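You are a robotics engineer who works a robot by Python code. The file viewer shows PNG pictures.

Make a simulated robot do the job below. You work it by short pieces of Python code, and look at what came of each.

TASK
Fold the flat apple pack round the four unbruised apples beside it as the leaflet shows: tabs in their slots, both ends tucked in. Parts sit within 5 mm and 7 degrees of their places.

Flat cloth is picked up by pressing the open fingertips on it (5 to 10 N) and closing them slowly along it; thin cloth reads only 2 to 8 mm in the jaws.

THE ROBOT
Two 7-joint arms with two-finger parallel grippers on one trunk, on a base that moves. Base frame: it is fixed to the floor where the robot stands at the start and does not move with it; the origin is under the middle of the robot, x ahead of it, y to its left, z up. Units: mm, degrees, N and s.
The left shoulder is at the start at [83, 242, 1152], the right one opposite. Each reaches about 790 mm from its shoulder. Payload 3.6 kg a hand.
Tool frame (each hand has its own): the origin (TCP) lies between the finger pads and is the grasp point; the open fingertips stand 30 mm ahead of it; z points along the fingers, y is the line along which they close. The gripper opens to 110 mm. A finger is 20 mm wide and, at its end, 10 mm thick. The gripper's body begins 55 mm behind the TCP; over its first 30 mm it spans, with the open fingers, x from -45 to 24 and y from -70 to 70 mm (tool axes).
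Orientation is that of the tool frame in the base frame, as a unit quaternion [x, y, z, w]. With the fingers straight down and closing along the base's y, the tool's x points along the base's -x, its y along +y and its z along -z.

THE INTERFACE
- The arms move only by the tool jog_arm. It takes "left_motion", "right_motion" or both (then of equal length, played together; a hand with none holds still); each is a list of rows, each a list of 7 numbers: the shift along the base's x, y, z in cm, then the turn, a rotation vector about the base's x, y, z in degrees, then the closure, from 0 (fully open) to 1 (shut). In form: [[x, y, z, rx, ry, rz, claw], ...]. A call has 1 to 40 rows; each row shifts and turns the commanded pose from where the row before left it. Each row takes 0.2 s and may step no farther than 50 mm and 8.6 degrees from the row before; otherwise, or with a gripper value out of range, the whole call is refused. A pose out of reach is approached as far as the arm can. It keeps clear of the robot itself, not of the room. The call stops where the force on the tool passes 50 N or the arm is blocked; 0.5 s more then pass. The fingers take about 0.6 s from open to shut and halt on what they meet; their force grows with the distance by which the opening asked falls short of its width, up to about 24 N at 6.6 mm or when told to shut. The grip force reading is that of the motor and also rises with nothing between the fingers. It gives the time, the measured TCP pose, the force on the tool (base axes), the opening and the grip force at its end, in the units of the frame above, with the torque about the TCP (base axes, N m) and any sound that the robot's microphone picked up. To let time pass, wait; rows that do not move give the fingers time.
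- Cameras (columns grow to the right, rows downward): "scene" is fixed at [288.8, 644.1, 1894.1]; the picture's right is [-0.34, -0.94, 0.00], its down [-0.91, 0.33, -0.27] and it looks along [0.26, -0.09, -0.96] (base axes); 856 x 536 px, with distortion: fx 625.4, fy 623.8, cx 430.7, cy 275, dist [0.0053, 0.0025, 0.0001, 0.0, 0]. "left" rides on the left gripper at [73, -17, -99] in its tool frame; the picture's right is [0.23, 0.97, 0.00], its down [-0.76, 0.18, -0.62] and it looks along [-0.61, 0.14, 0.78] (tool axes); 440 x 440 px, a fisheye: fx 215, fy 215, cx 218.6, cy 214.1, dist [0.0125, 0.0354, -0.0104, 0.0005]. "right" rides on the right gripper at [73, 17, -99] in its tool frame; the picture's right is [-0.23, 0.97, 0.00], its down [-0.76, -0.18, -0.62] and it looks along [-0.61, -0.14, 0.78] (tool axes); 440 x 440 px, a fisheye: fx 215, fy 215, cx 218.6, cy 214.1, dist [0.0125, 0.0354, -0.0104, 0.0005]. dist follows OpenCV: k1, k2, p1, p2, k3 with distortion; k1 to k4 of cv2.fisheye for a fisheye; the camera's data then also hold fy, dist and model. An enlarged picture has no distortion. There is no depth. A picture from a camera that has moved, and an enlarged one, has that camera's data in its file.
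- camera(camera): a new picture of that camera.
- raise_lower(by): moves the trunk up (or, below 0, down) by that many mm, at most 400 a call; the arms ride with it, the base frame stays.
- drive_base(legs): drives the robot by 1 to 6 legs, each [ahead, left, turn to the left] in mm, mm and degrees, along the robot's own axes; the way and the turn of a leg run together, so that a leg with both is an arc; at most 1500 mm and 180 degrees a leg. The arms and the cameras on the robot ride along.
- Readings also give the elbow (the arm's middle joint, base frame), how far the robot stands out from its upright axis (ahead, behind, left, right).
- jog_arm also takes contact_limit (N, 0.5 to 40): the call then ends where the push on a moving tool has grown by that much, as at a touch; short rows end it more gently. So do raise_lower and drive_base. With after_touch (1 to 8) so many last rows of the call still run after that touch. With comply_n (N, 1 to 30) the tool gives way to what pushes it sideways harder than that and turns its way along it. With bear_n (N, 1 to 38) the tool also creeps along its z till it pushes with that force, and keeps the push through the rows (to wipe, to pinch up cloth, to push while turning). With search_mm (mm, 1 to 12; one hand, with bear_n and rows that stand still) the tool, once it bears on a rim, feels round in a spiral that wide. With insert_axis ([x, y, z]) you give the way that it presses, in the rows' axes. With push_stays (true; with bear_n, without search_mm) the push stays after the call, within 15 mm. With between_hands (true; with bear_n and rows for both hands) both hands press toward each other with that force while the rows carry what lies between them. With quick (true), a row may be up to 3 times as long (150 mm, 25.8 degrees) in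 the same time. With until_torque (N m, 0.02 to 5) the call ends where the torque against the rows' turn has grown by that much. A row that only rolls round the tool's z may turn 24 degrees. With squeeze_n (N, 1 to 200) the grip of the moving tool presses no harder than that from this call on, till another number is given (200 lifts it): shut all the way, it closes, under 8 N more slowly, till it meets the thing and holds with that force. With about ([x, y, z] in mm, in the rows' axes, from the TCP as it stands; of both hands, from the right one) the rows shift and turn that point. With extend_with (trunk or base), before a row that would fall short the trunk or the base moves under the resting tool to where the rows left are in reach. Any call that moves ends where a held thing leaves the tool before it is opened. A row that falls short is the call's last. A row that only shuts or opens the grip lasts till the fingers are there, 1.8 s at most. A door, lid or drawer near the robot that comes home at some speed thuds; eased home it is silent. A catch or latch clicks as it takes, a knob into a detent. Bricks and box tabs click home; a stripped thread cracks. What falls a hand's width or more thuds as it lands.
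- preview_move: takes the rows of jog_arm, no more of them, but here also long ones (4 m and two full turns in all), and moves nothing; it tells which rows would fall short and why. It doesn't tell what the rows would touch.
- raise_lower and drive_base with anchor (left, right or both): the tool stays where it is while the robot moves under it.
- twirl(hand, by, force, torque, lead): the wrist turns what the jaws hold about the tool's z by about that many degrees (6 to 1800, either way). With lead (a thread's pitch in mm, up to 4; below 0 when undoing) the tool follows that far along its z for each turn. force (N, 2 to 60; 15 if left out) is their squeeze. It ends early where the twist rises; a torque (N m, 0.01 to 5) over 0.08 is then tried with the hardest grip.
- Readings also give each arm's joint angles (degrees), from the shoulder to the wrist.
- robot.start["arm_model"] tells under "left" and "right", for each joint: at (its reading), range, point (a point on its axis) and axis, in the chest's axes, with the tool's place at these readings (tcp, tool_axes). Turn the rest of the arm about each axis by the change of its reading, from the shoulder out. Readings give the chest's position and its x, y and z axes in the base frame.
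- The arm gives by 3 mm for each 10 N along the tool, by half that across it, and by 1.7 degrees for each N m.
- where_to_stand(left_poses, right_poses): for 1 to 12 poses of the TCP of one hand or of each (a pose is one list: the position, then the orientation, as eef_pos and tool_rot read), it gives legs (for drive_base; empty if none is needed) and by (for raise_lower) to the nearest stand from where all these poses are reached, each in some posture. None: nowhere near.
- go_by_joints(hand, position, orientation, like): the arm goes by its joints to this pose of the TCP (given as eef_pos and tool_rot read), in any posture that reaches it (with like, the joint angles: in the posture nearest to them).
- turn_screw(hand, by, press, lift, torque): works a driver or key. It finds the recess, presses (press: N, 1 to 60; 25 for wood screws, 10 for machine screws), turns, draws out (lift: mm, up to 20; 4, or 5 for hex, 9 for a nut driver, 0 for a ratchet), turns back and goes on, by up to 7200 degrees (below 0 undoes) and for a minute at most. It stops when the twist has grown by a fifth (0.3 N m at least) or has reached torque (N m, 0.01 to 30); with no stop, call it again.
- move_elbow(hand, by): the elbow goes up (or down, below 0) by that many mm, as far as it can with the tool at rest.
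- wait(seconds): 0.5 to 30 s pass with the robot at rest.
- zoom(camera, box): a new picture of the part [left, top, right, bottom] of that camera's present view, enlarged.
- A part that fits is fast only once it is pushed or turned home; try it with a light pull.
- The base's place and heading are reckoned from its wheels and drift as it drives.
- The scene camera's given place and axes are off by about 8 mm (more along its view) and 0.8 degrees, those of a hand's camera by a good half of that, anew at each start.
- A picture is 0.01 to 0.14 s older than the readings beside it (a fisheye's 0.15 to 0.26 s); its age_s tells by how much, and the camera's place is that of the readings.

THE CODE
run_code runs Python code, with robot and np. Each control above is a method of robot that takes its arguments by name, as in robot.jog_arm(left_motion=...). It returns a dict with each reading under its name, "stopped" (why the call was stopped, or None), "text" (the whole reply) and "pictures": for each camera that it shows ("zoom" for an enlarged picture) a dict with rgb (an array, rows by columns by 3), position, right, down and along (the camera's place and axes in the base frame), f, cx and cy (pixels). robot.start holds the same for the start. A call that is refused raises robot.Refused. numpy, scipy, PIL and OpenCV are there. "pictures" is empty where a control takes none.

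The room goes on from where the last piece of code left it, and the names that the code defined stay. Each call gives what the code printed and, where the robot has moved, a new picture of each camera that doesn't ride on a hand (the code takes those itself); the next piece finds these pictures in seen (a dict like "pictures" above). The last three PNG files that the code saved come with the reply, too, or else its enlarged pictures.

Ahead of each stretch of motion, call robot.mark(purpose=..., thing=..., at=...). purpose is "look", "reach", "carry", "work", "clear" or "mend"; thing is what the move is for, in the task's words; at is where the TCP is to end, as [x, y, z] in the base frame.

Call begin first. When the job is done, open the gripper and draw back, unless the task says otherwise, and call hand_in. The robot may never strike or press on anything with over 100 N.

Request:
begin()

```text
The code runs in /workdir/runs/start0.
time_s: 0.0
left_eef_pos: [394.6, 418.9, 1090.7]
left_tool_rot: [-0.001, 1.0, 0.0, -0.001]
left_ft_force: [-0.4, 0.7, 0.2]
left_wrist_torque: [0.0, 0.03, 0.03]
left_opening: 109.7
left_gripper_force: 0.1
left_joint angles: [93.7, 79.7, -57.6, 112.9, 163.1, -152.0, 98.5]
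left_elbow: [164.0, 544.8, 1157.2]
right_eef_pos: [348.2, 16.1, 1087.7]
right_tool_rot: [0.0, 1.0, -0.001, 0.0]
right_ft_force: [-0.5, -0.1, -0.2]
right_wrist_torque: [0.0, 0.01, -0.01]
right_opening: 109.9
right_gripper_force: 0.0
right_joint angles: [132.7, 10.7, -96.7, 110.7, 148.7, -94.9, 123.8]
right_elbow: [347.2, -267.8, 1316.1]
trunk travel left (down, up): [-269.0, 495.0]
robot x, y, heading: [-0.0, -0.8, 0.1]
stands out: [446.0, 270.0, 613.0, 329.0]
chest position: [64.1, -1.2, 1155.6]
chest axes: [[0.9841, 0.0, -0.1776], [0.0, 1.0, -0.0002], [0.1776, 0.0002, 0.9841]]
at 0 s; pictures: scene
```

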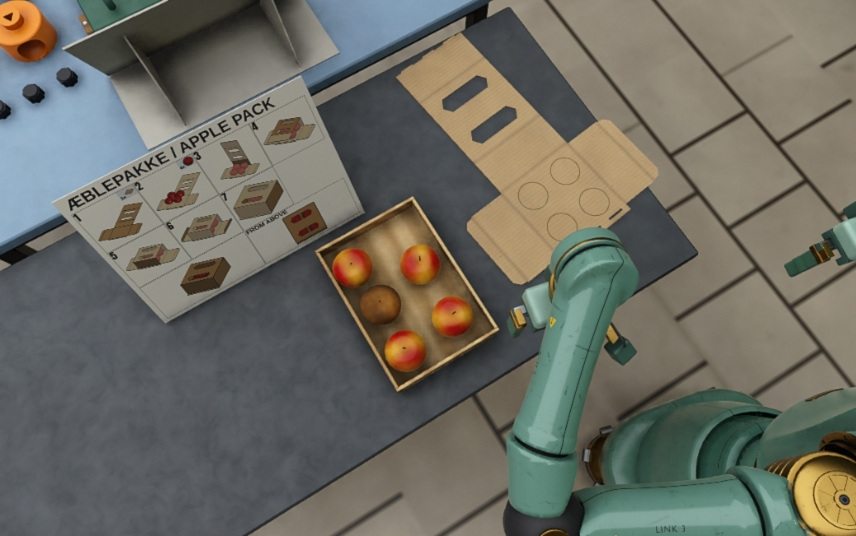

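```python
from PIL import Image
import json
def sv(p,name,scale=1):
    im=Image.fromarray(p['rgb'] if isinstance(p,dict) else p)
    if scale!=1: im=im.resize((int(im.width*scale),int(im.height*scale)),Image.LANCZOS)
    im.save(name)
print(robot.start.keys())
print({k:v for k,v in robot.start['pictures']['scene'].items() if k!='rgb'})
print(robot.start['arm_model'])
z=robot.zoom(camera='scene',box=[50,70,370,330]); print(z['text']); print(z['pictures']['zoom']['rgb'].shape)
sv(z['pictures']['zoom'],'a.png')
z2=robot.zoom(camera='scene',box=[380,20,680,300]); sv(z2['pictures']['zoom'],'b.png')
```

```text
dict_keys(['stopped', 'text', 'time_s', 'left_eef_pos', 'left_tool_rot', 'left_ft_force', 'left_wrist_torque', 'left_opening', 'left_gripper_force', 'left_joint angles', 'left_elbow', 'right_eef_pos', 'right_tool_rot', 'right_ft_force', 'right_wrist_torque', 'right_opening', 'right_gripper_force', 'right_joint angles', 'right_elbow', 'trunk travel left (down, up)', 'robot x, y, heading', 'stands out', 'chest position', 'chest axes', 'pictures', 'arm_model'])
{'position': array([ 288.8,  644.1, 1894.1]), 'right': array([-0.3379, -0.9412,  0.    ]), 'down': array([-0.905 ,  0.325 , -0.2744]), 'along': array([ 0.2583, -0.0927, -0.9616]), 'f': 625.4, 'cx': 430.7, 'cy': 275.0, 'fy': 623.8, 'dist': array([0.0053, 0.0025, 0.0001, 0.    , 0.    ]), 'model': 'radial', 'age_s': 0.041}
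{'left': {'at': [93.66, 79.66, -57.59, 112.88, 163.05, -151.96, 98.46], 'range': [[-66.0, 170.0], [-23.0, 147.0], [-147.0, 147.0], [2.0, 144.0], [-164.0, 164.0], [-164.0, 164.0], [-172.0, 172.0]], 'point': [[19.4, 173.4, 0.2], [19.4, 241.5, 0.2], [36.1, 333.6, 1.3], [98.4, 544.0, 21.1], [173.3, 520.6, 77.6], [302.9, 418.3, 182.8], [312.7, 418.3, 128.7]], 'axis': [[0.0, -1.0, -0.0002], [-0.0644, -0.0002, 0.9979], [-0.1791, -0.9838, -0.0118], [0.5805, -0.096, -0.8086], [-0.6622, 0.5223, -0.5374], [-0.9316, 0.1269, 0.3405], [-0.1772, -0.0002, 0.9842]], 'slides': [False, False, False, False, False, False, False], 'tcp': [336.6, 418.3, -4.2], 'tool_axes': [[-0.9842, -0.0005, -0.1772], [-0.0005, 1.0, 0.0001], [0.1772, 0.0002, -0.9842]]}, 'right': {'at': [132.66, 10.66, -96.7, 110.66, 148.68, -94.9, 123.78], 'range': [[-66.0, 170.0], [-23.0, 147.0], [-147.0, 147.0], [2.0, 144.0], [-164.0, 164.0], [-164.0, 164.0], [-172.0, 172.0]], 'point': [[19.4, -173.9, 0.2], [19.4, -241.9, 0.1], [87.0, -259.3, 62.5], [251.0, -271.2, 209.2], [267.9, -176.1, 209.4], [257.2, 15.6, 170.6], [267.1, 15.6, 116.4]], 'axis': [[0.0, -1.0, -0.0002], [0.678, 0.0002, -0.735], [0.7223, -0.1851, 0.6663], [-0.6575, 0.1145, 0.7447], [-0.0545, 0.9786, -0.1986], [0.7974, 0.4818, -0.3633], [0.1786, 0.0005, -0.9839]], 'slides': [False, False, False, False, False, False, False], 'tcp': [291.2, 15.7, -16.4], 'tool_axes': [[-0.9839, -0.0001, -0.1786], [-0.0002, 1.0, 0.0005], [0.1786, 0.0005, -0.9839]]}}
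2.06 times; it has an f, cx and cy of its own
(537, 856, 3)
at 0 s; pictures: a.png, b.png
```

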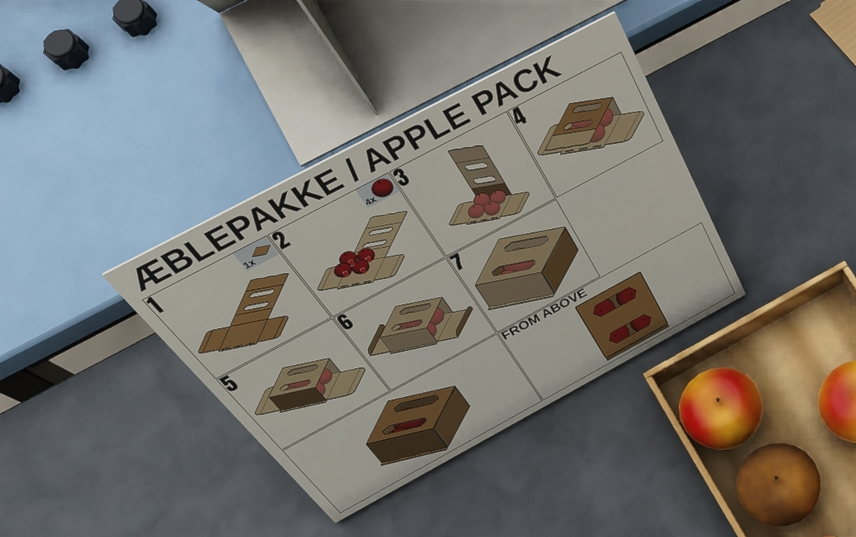

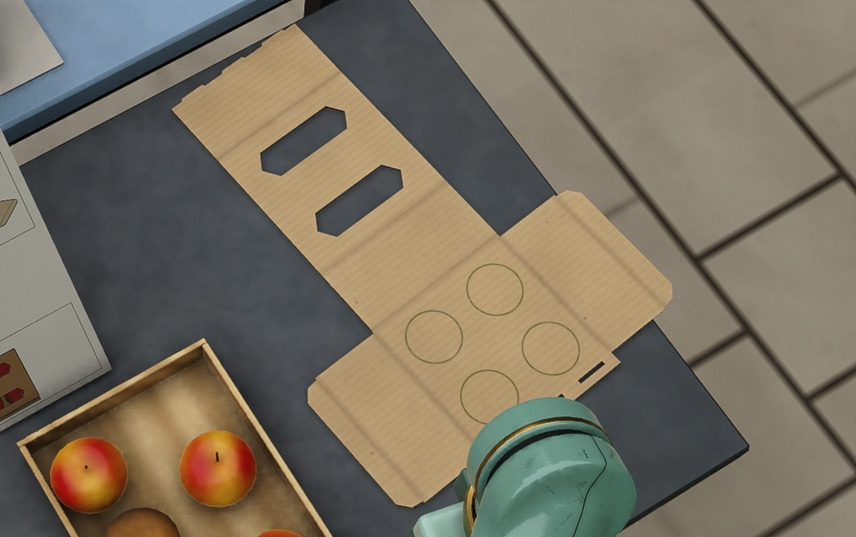

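```python
def zm(box,name,cam='scene',scale=1):
    z=robot.zoom(camera=cam,box=box); p=z['pictures']['zoom']; sv(p,name,scale); return p
p=zm([80,160,220,250],'a.png',scale=1.5)
p=zm([200,105,330,190],'b.png',scale=1.5)
p=zm([110,200,245,290],'c.png',scale=1.5)
```

```text
at 0 s; pictures: a.png, b.png, c.png
```

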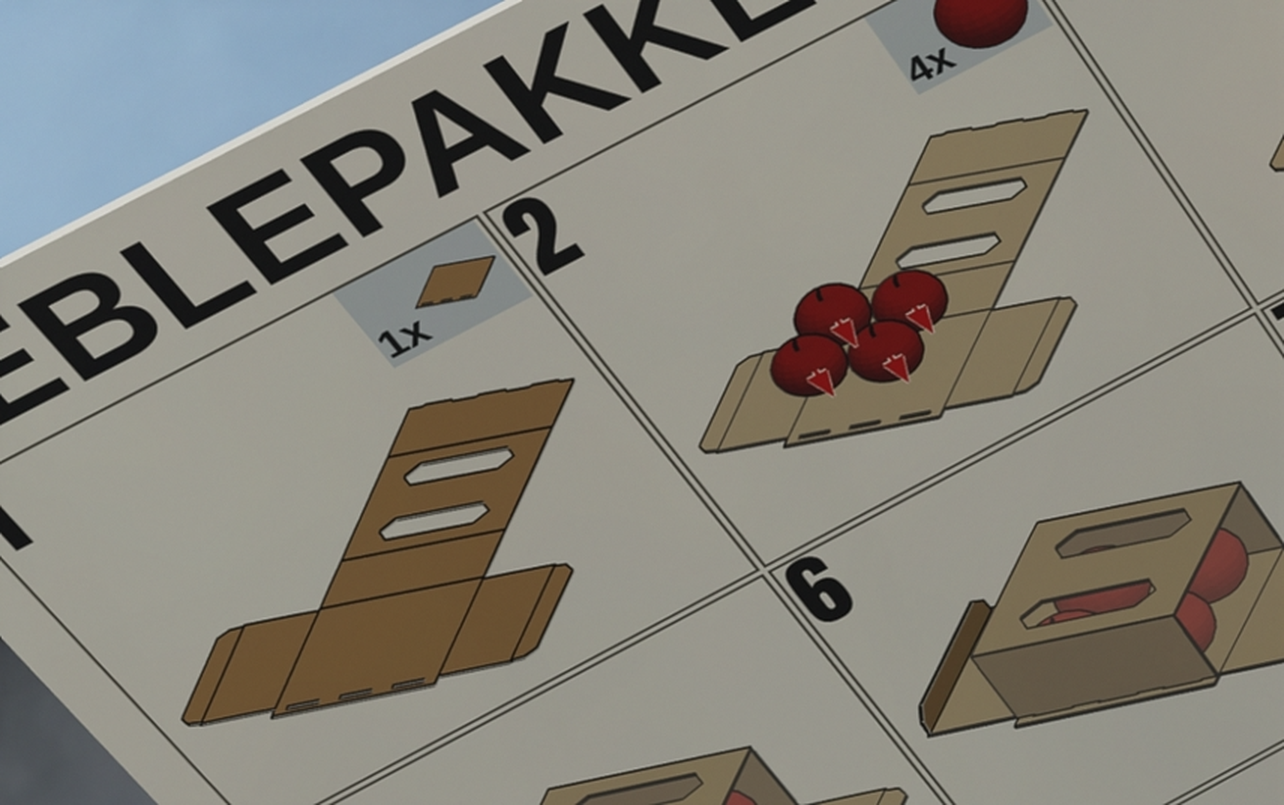

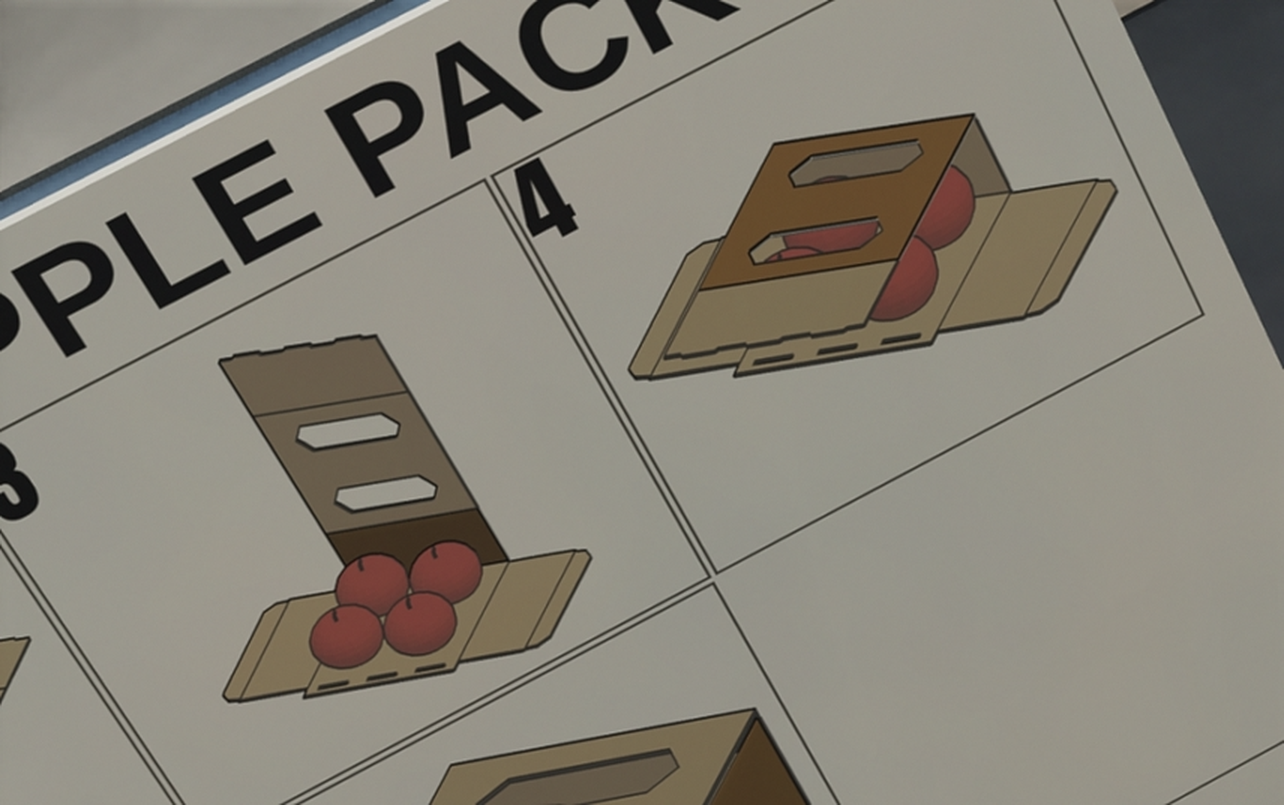

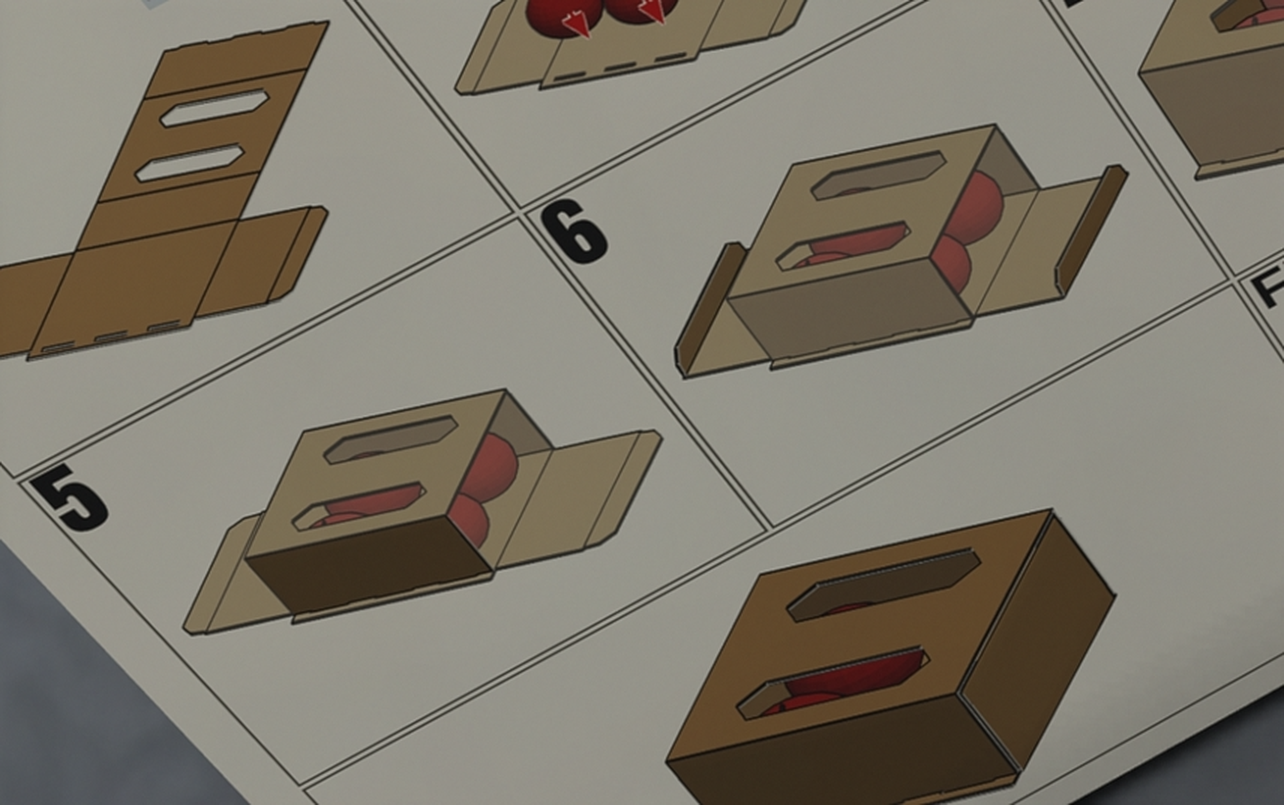

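```python
p=zm([215,165,350,255],'a.png',scale=1.5)
p=zm([385,20,520,110],'b.png',scale=1.5)
p=zm([540,150,675,240],'c.png',scale=1.5)
```

```text
at 0 s; pictures: a.png, b.png, c.png
```

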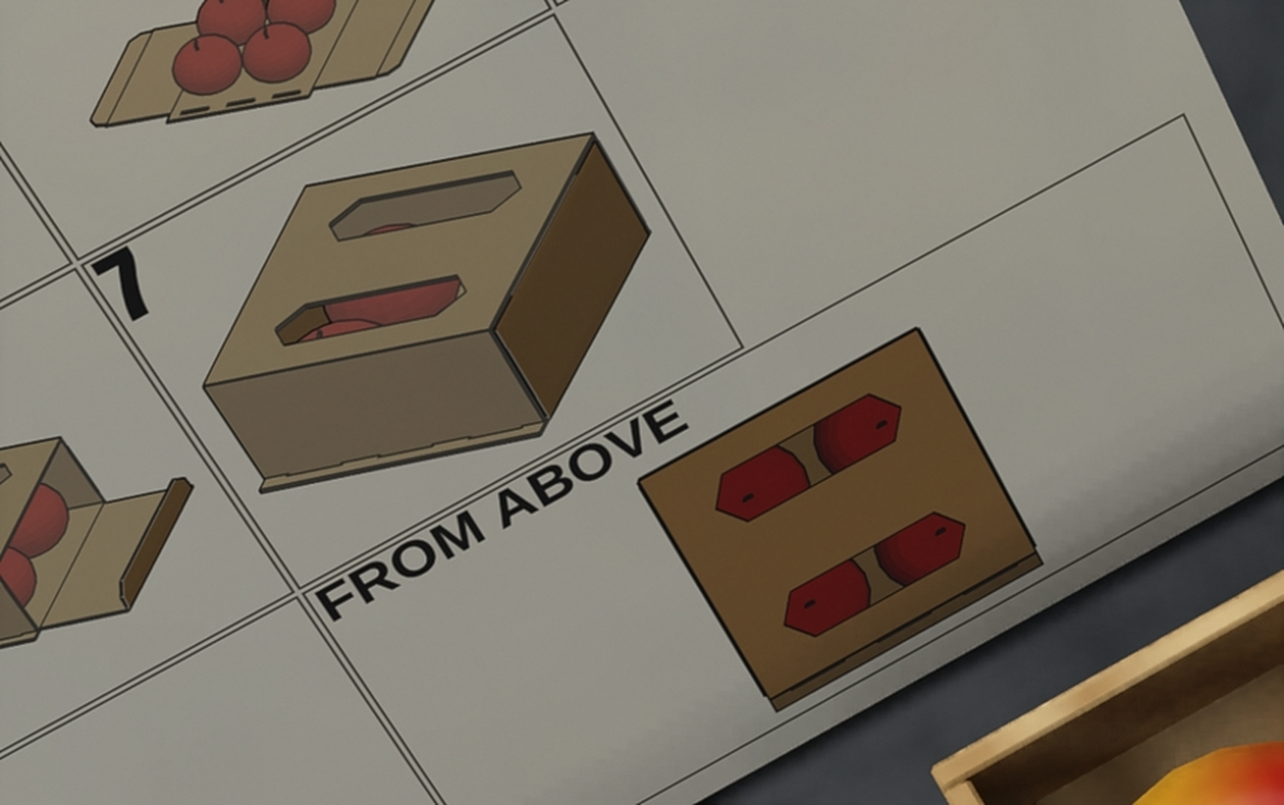

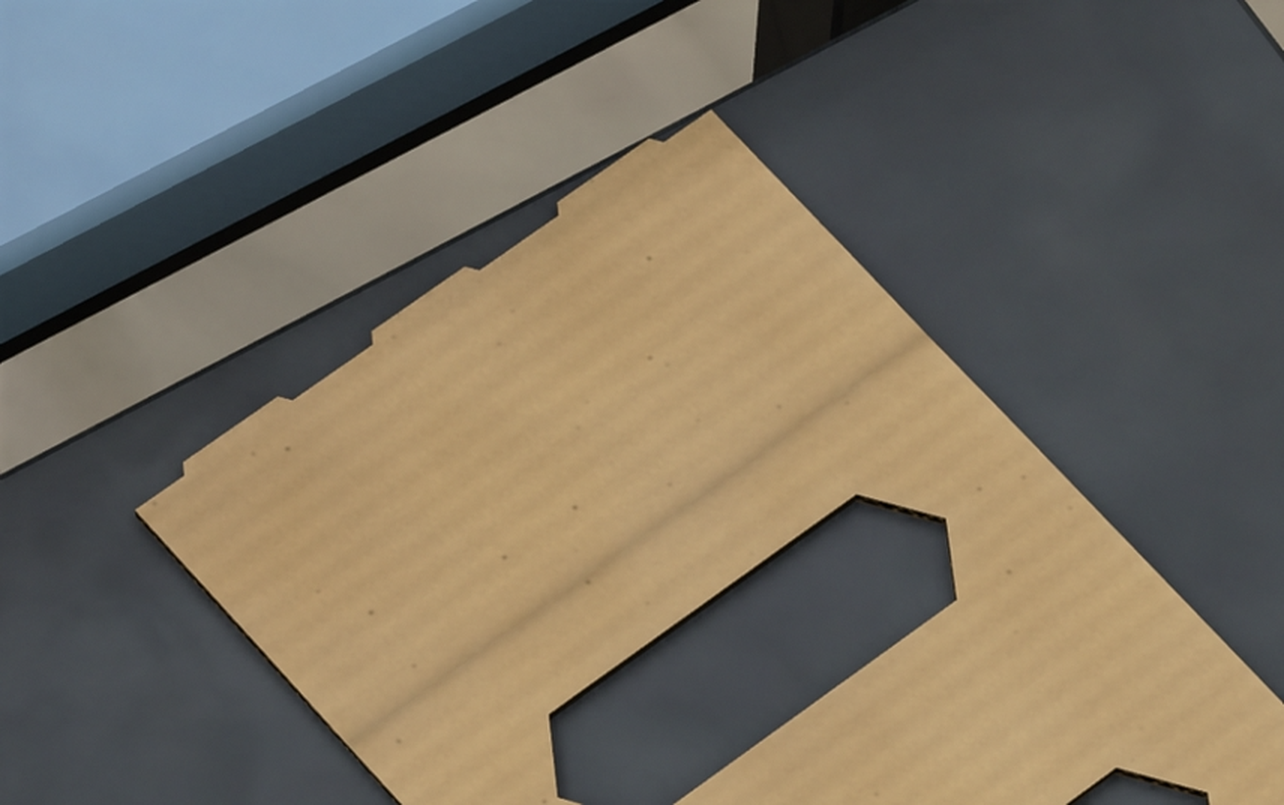

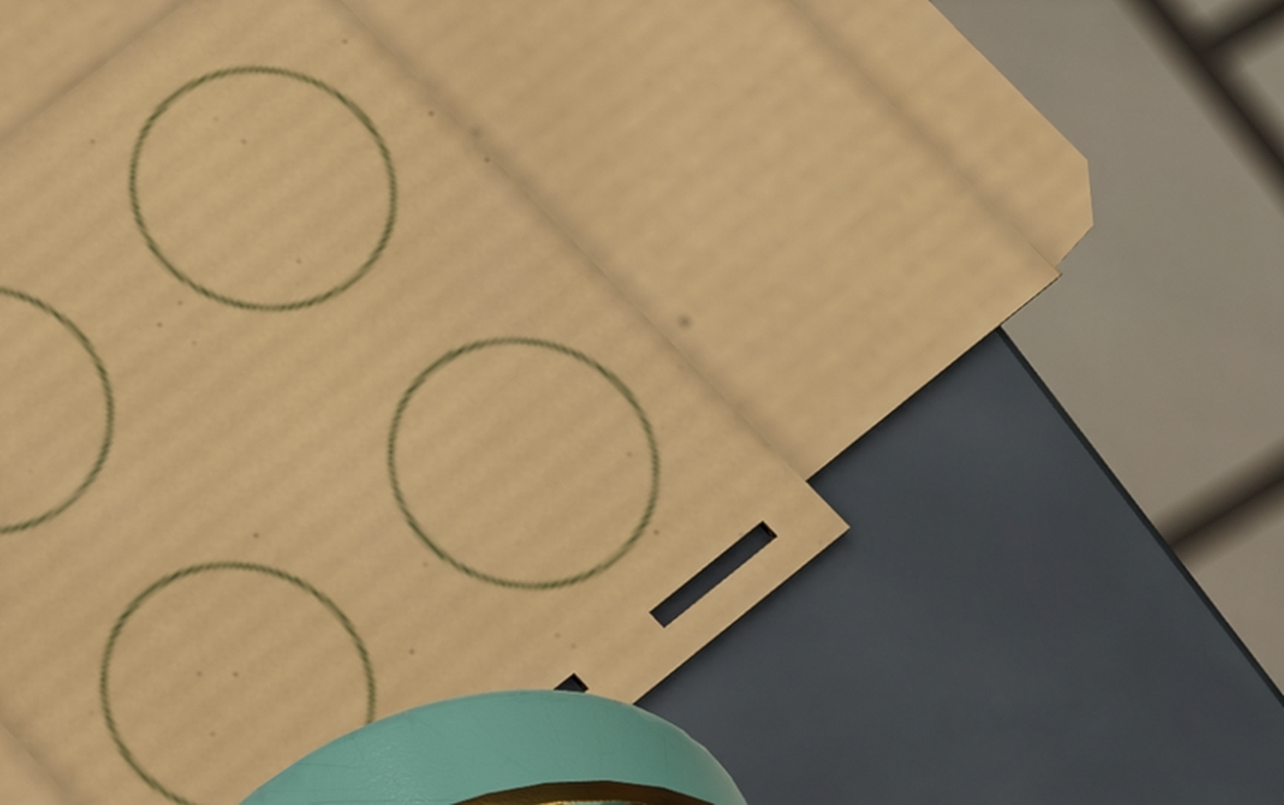

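```python
L0=robot.camera(camera='left')['pictures']['left']; R0=robot.camera(camera='right')['pictures']['right']
S0=robot.camera(camera='scene')['pictures']['scene']
sv(L0,'a.png',2); sv(R0,'b.png',2)
for p in (L0,R0): print({k:v for k,v in p.items() if k!='rgb'})
pa=zm([300,185,510,400],'c.png',scale=1.5)
```

```text
{'position': array([ 322.7,  400.4, 1190.3]), 'right': array([-0.2295,  0.9733,  0.0015]), 'down': array([0.7635, 0.1791, 0.6205]), 'along': array([ 0.6037,  0.1435, -0.7842]), 'f': 215.0, 'cx': 218.6, 'cy': 214.1, 'fy': 215.0, 'dist': array([ 0.0125,  0.0354, -0.0104,  0.0005]), 'model': 'fisheye', 'age_s': 0.179}
{'position': array([ 275. ,   32.1, 1185.8]), 'right': array([2.273e-01, 9.739e-01, 2.000e-04]), 'down': array([ 0.7624, -0.1781,  0.6221]), 'along': array([ 0.6058, -0.1413, -0.783 ]), 'f': 215.0, 'cx': 218.6, 'cy': 214.1, 'fy': 215.0, 'dist': array([ 0.0125,  0.0354, -0.0104,  0.0005]), 'model': 'fisheye', 'age_s': 0.238}
at 0 s; pictures: a.png, b.png, c.png
```

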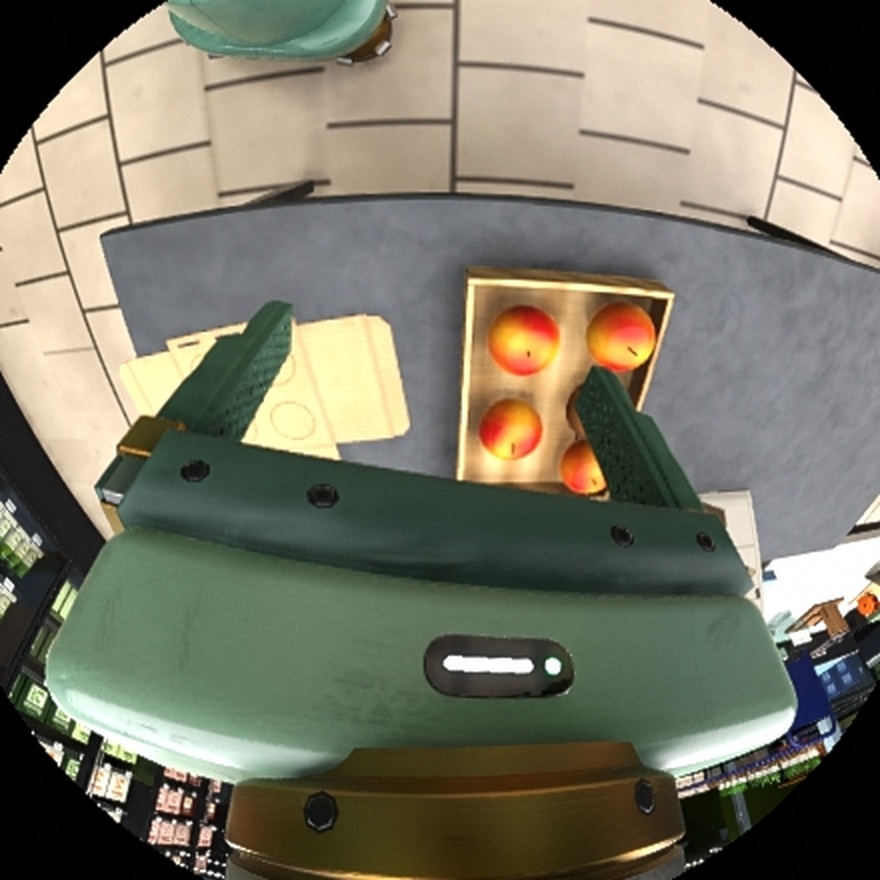

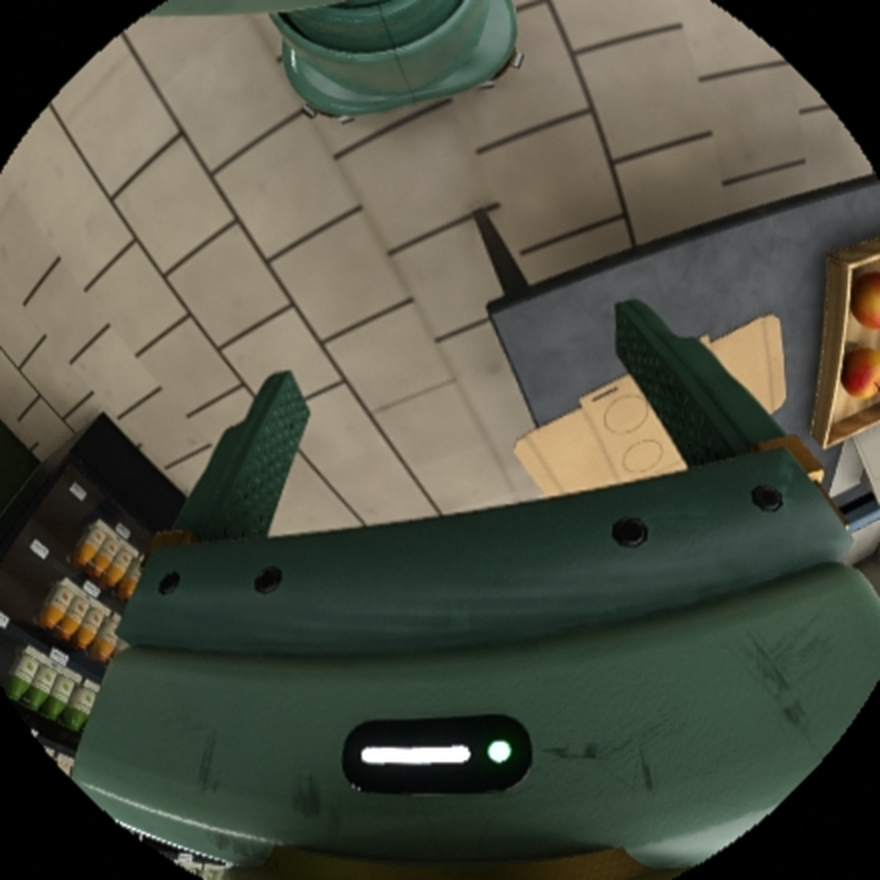

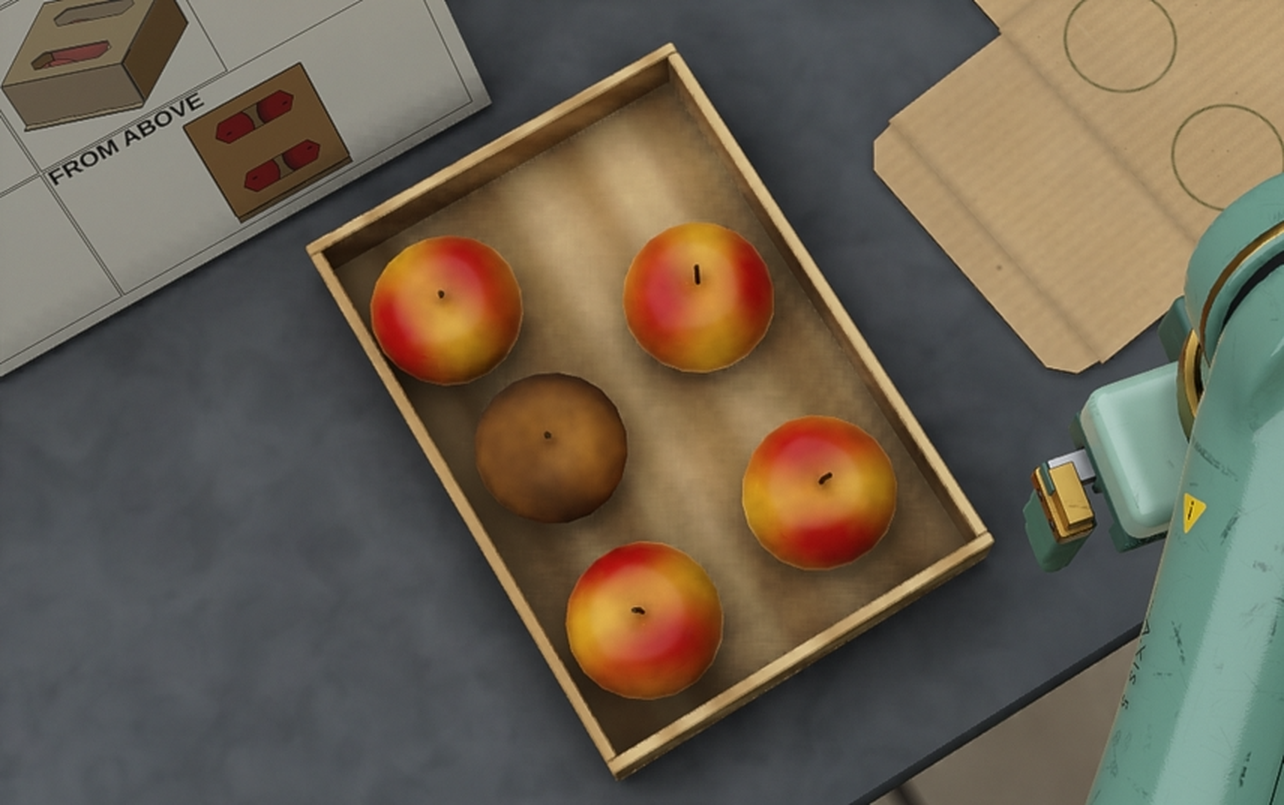

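```python
import cv2
from scipy.spatial.transform import Rotation as Rot
from scipy.optimize import least_squares
np.set_printoptions(precision=1,suppress=True,linewidth=150)
def ray(p,u,v):
    fx=p['f']; fy=p.get('fy',fx)
    K=np.array([[fx,0,p['cx']],[0,fy,p['cy']],[0,0,1.]])
    pt=np.array([[[u,v]]],float)
    m=p.get('model')
    if m=='fisheye': x,y=cv2.fisheye.undistortPoints(pt,K,np.array(p['dist'],float))[0,0]
    elif m=='radial': x,y=cv2.undistortPoints(pt,K,np.array(p['dist'],float))[0,0]
    else: x,y=(u-p['cx'])/fx,(v-p['cy'])/fy
    d=x*np.array(p['right'])+y*np.array(p['down'])+np.array(p['along'])
    return np.array(p['position'],float),d/np.linalg.norm(d)
def proj(p,X):
    X=np.atleast_2d(np.array(X,float))-np.array(p['position'])
    c=np.stack([X@p['right'],X@p['down'],X@p['along']],1)
    fx=p['f']; fy=p.get('fy',fx); m=p.get('model')
    if m=='fisheye':
        r=np.hypot(c[:,0],c[:,1]); th=np.arctan2(r,c[:,2]); k=p['dist']
        td=th*(1+k[0]*th**2+k[1]*th**4+k[2]*th**6+k[3]*th**8)
        x=c[:,0]/np.maximum(r,1e-9)*td; y=c[:,1]/np.maximum(r,1e-9)*td
    else:
        x=c[:,0]/c[:,2]; y=c[:,1]/c[:,2]
        if m=='radial':
            k=p['dist']; r2=x*x+y*y; s=1+k[0]*r2+k[1]*r2**2+k[4]*r2**3
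            x,y=x*s+2*k[2]*x*y+k[3]*(r2+2*x*x), y*s+k[2]*(r2+2*y*y)+2*k[3]*x*y
    return np.stack([x*fx+p['cx'],y*fy+p['cy']],1)
def onz(p,u,v,z):
    o,d=ray(p,u,v); return o+d*(z-o[2])/d[2]
def tri(rs):
    A=np.zeros((3,3));b=np.zeros(3)
    for o,d in rs:
        M=np.eye(3)-np.outer(d,d);A+=M;b+=M@o
    X=np.linalg.solve(A,b)
    return X,[float(np.linalg.norm((np.eye(3)-np.outer(d,d))@(X-o))) for o,d in rs]
ZL1=zm([40,100,220,250],'a.png','left',2)
ZR1=zm([235,130,405,260],'b.png','right',2)
ZS1=zm([455,105,705,295],'c.png','scene',1.5)
for p in (ZL1,ZR1,ZS1): print(p['rgb'].shape,{k:v for k,v in p.items() if k!='rgb'})
```

```text
(440, 440, 3) {'position': array([ 322.7,  400.4, 1190.3]), 'right': array([-0.2,  1. ,  0. ]), 'down': array([0.8, 0.2, 0.6]), 'along': array([ 0.6,  0.1, -0.8]), 'f': 368.0, 'cx': 437.2, 'cy': 319.9, 'age_s': 0.179}
(440, 440, 3) {'position': array([ 275. ,   32.1, 1185.8]), 'right': array([0.2, 1. , 0. ]), 'down': array([ 0.8, -0.2,  0.6]), 'along': array([ 0.6, -0.1, -0.8]), 'f': 389.8, 'cx': -30.0, 'cy': 270.4, 'age_s': 0.238}
(537, 856, 3) {'position': array([ 288.8,  644.1, 1894.1]), 'right': array([-0.3, -0.9,  0. ]), 'down': array([-0.9,  0.3, -0.3]), 'along': array([ 0.3, -0.1, -1. ]), 'f': 1762.4, 'cx': 7.6, 'cy': 480.0, 'age_s': 0.041}
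at 0 s; pictures: a.png, b.png, c.png
```

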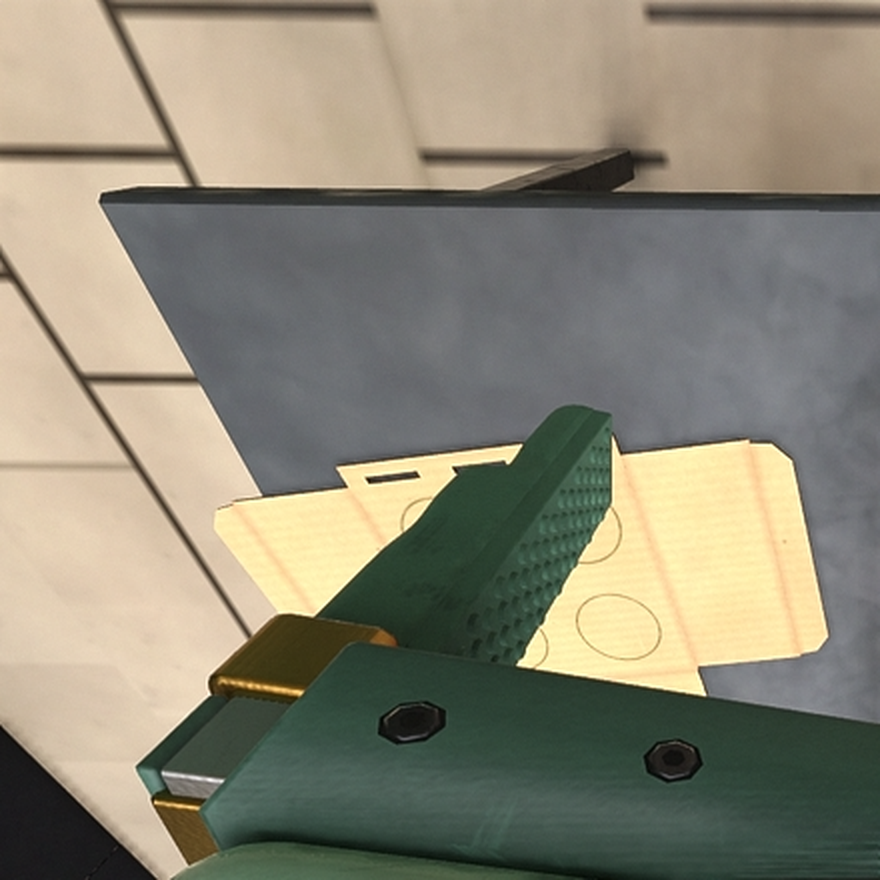

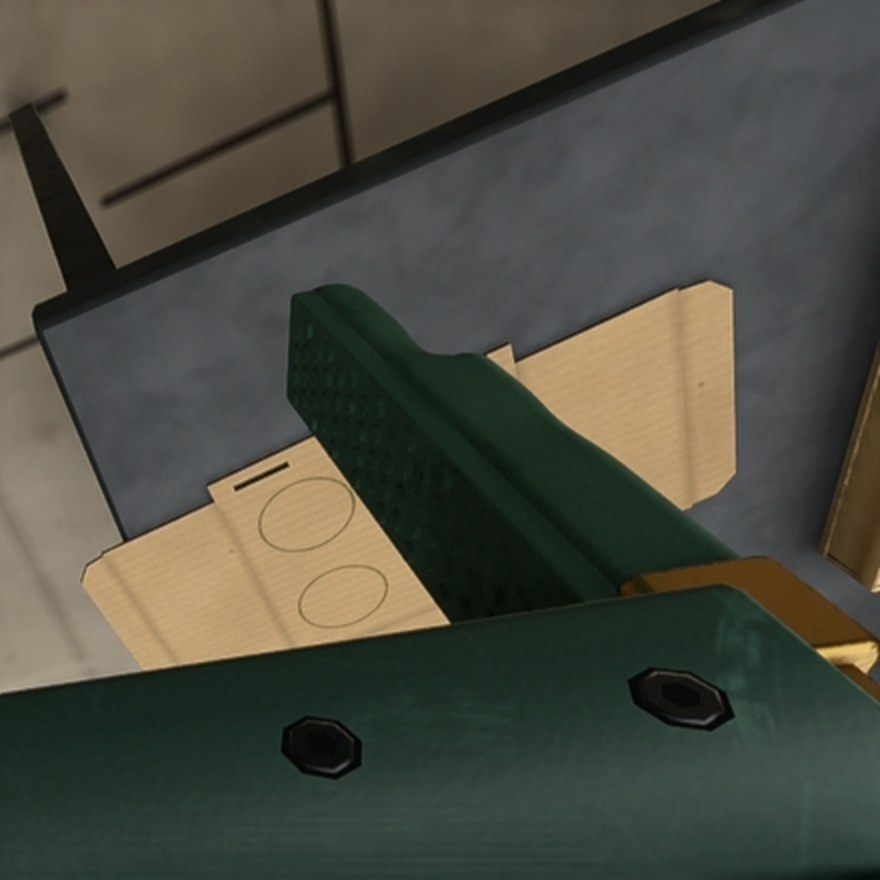

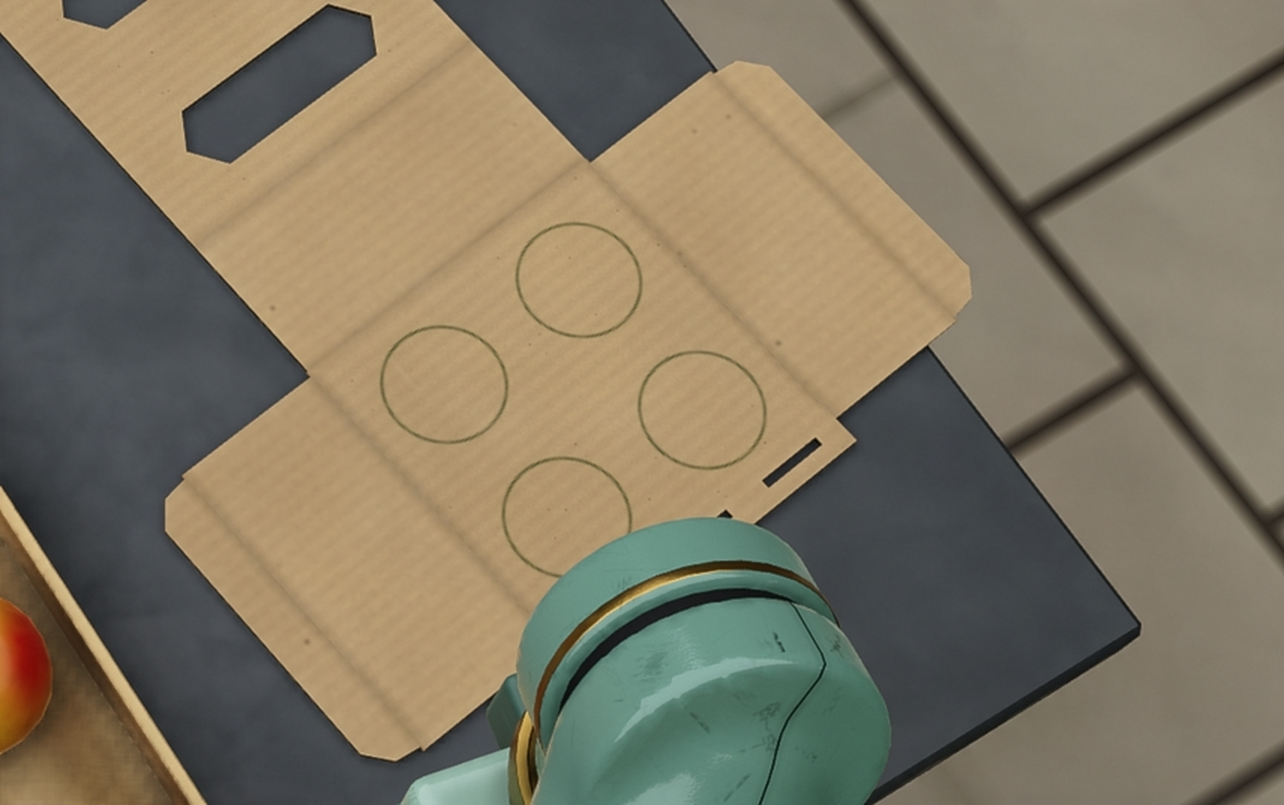

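```python
def rr(p,U,V,s): return ray(p,(U+.5)/s-.5,(V+.5)/s-.5)
F0={'A':((337,466),(207,487),(856,440)),'B':((749,440),(677,289),(423,750)),'C':((793,459),(732,289),(361,754)),'D':((829,636),(736,472),(165,529)),'E':((100,203),(40,330),(1140,624)),'F':((215,526),(81,583),(969,266))}
for k,(l,r,s) in F0.items():
    a,b,c=rr(ZL1,*l,2),rr(ZR1,*r,2),rr(ZS1,*s,1.5)
    print(k,tri([a,b]),tri([a,b,c]))
```

```text
A (array([582.9, 132.1, 780.9]), [0.7608732023071259, 0.760873202307066]) (array([583.2, 132.4, 780.4]), [0.791652605170054, 0.9559968632157286, 0.775144243806795])
B (array([506.6, 370.1, 788. ]), [0.26385868855044275, 0.26385868855056366]) (array([510.5, 372.1, 783.9]), [3.1273325790242827, 1.8712965720790051, 3.4690186748099454])
C (array([512. , 396.5, 789.4]), [0.5202412918802815, 0.5202412918802205]) (array([516.7, 398.8, 784.9]), [3.6514778196949282, 2.3413144169744355, 4.360554130666518])
D (array([636.9, 441.9, 789.4]), [1.6486122831456063, 1.6486122831456103]) (array([642.6, 443.9, 785.6]), [3.9459857223420025, 2.272485226452745, 4.05627603965893])
E (array([462. ,  45.4, 774.5]), [1.7357295641944839, 1.735729564194487]) (array([462.2,  46.1, 773.5]), [2.3003564895941953, 1.543642065556012, 1.6480020623877984])
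F (array([647.3,  45.6, 778. ]), [1.2631501906490015, 1.2631501906490408]) (array([645.5,  46.5, 779.1]), [0.7621109485310846, 2.0952366790813803, 1.4365053529291967])
at 0 s; pictures: none, as the robot has not moved
```

```python
def topview(ps,z,x0,x1,y0,y1,res=1.0,grid=50):
    # image: up = +x, left = +y
    xs=np.arange(x1,x0,-res); ys=np.arange(y1,y0,-res)
    X,Y=np.meshgrid(xs,ys,indexing='ij')
    P=np.stack([X.ravel(),Y.ravel(),np.full(X.size,z)],1)
    out=np.zeros(X.shape+(3,),np.uint8)
    for p in ps:
        uv=proj(p,P).astype(np.float32).reshape(X.shape+(2,))
        im=cv2.remap(p['rgb'],uv[...,0],uv[...,1],cv2.INTER_CUBIC)
        h,w=p['rgb'].shape[:2]
        m=(uv[...,0]>1)&(uv[...,0]<w-2)&(uv[...,1]>1)&(uv[...,1]<h-2)
        out[m]=im[m]
    if grid:
        ov=out.copy()
        for x in np.arange(np.ceil(x0/grid)*grid,x1,grid):
            r=int(round((x1-x)/res)); cv2.line(ov,(0,r),(out.shape[1],r),(0,255,255),1); cv2.putText(out,str(int(x)),(2,r-2),0,0.4,(255,255,0),1);cv2.putText(ov,str(int(x)),(2,r-2),0,0.4,(255,255,0),1)
        for y in np.arange(np.ceil(y0/grid)*grid,y1,grid):
            c=int(round((y1-y)/res)); cv2.line(ov,(c,0),(c,out.shape[0]),(0,255,255),1); cv2.putText(out,str(int(y)),(c+2,12),0,0.4,(255,255,0),1);cv2.putText(ov,str(int(y)),(c+2,12),0,0.4,(255,255,0),1)
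        out=cv2.addWeighted(out,0.7,ov,0.3,0)
    return out
tiles=[]
for bx in ([385,20,555,126],[420,100,590,206],[520,105,690,211],[455,185,625,291],[540,170,710,276],[300,190,470,296],[340,290,510,396]):
    tiles.append(robot.zoom(camera='scene',box=bx)['pictures']['zoom'])
sv(topview([S0]+tiles,783,250,1250,-100,1100),'a.png')
```

```text
at 0 s; pictures: a.png
```

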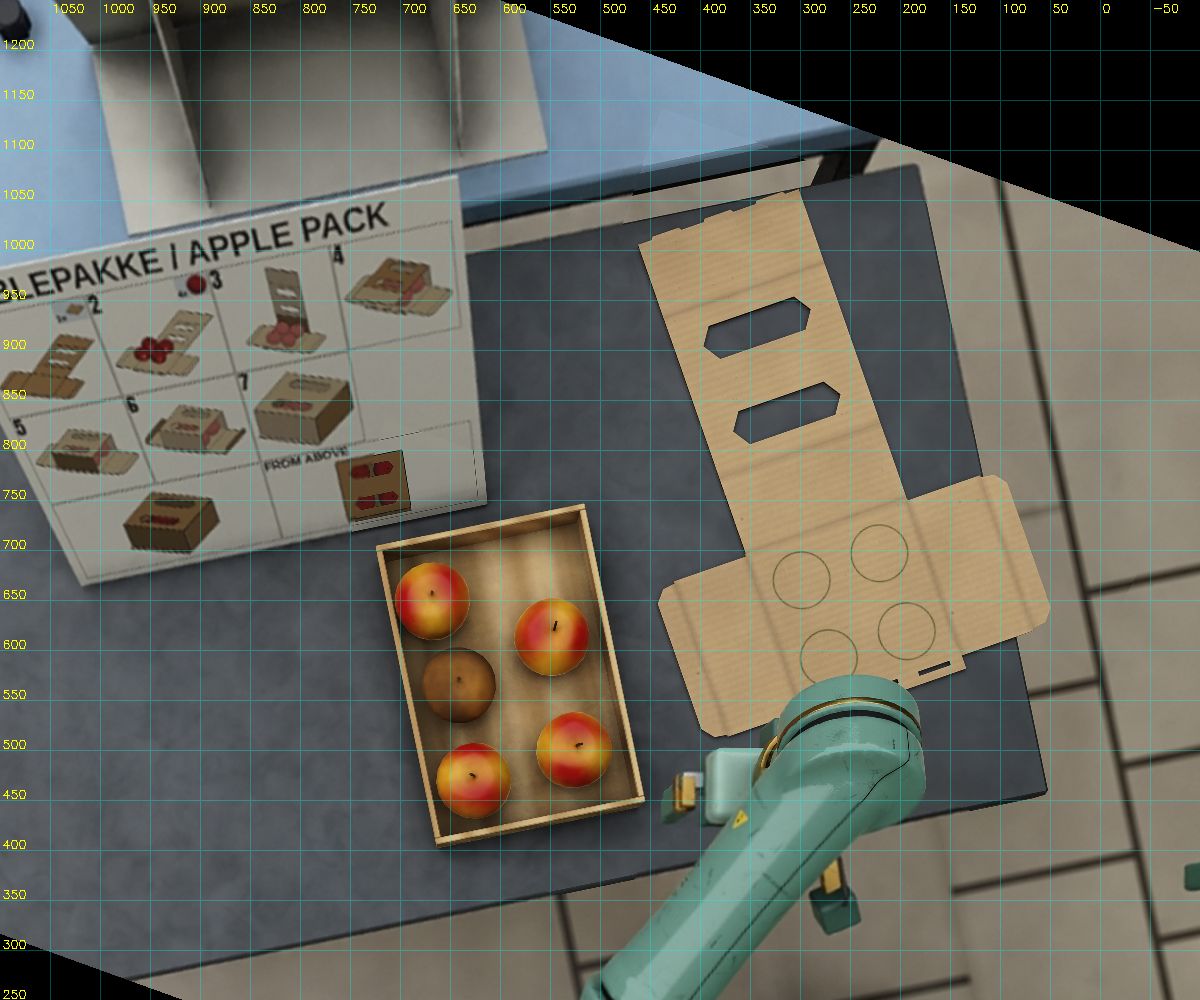

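```python
def planeview(ps,O,eu,ev,u0,u1,v0,v1,res=0.5,grid=20,alpha=0.25):
    us=np.arange(u1,u0,-res); vs=np.arange(v1,v0,-res)
    U,V=np.meshgrid(us,vs,indexing='ij')
    P=np.array(O)[None]+U.ravel()[:,None]*np.array(eu)[None]+V.ravel()[:,None]*np.array(ev)[None]
    out=np.zeros(U.shape+(3,),np.uint8)
    for p in ps:
        uv=proj(p,P).astype(np.float32).reshape(U.shape+(2,))
        im=cv2.remap(p['rgb'],uv[...,0],uv[...,1],cv2.INTER_CUBIC)
        h,w=p['rgb'].shape[:2]
        m=(uv[...,0]>1)&(uv[...,0]<w-2)&(uv[...,1]>1)&(uv[...,1]<h-2)
        out[m]=im[m]
    if grid:
        ov=out.copy(); tx=[]
        for x in np.arange(np.ceil(u0/grid)*grid,u1,grid):
            r=int(round((u1-x)/res)); cv2.line(ov,(0,r),(out.shape[1],r),(0,255,255),1); tx.append((str(int(x)),(2,r-2)))
        for y in np.arange(np.ceil(v0/grid)*grid,v1,grid):
            c=int(round((v1-y)/res)); cv2.line(ov,(c,0),(c,out.shape[0]),(0,255,255),1); tx.append((str(int(y)),(c+2,12)))
        out=cv2.addWeighted(out,1-alpha,ov,alpha,0)
        for t,pp in tx: cv2.putText(out,t,pp,0,0.35,(255,255,0),1)
    return out
ang=np.radians(19.2); eu=np.array([np.cos(ang),np.sin(ang),0]); ev=np.array([-np.sin(ang),np.cos(ang),0])
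O=np.array([644.3,246.3,783])
sv(planeview([S0]+tiles,O,eu,ev,-120,120,-220,220,0.35),'a.png')
sv(planeview([S0]+tiles,O,eu,ev,60,440,-140,140,0.35),'b.png')
```

```text
at 0 s; pictures: a.png, b.png
```

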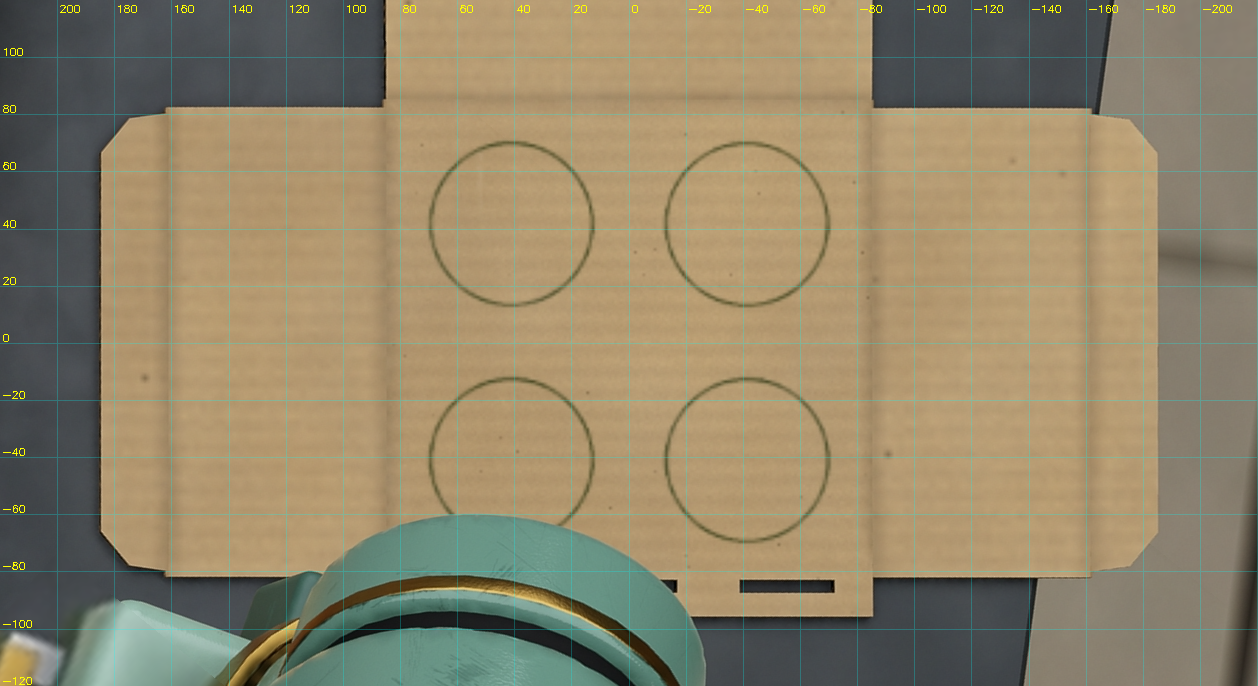

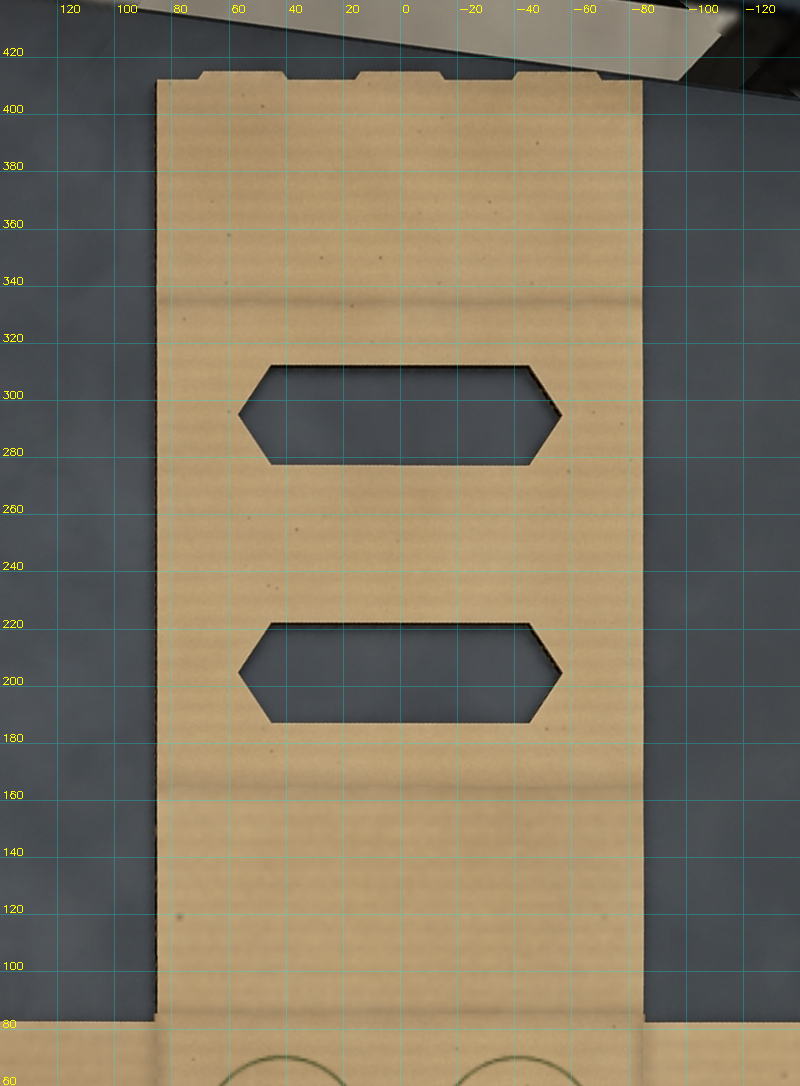

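```python
sv(topview([R0],0,-300,900,-600,700,1.3,100),'a.png')
sv(topview([L0],0,-300,900,-600,700,1.3,100),'b.png')
p=zm([540,340,856,536],'c.png',scale=1.3)
```

```text
at 0 s; pictures: a.png, b.png, c.png
```

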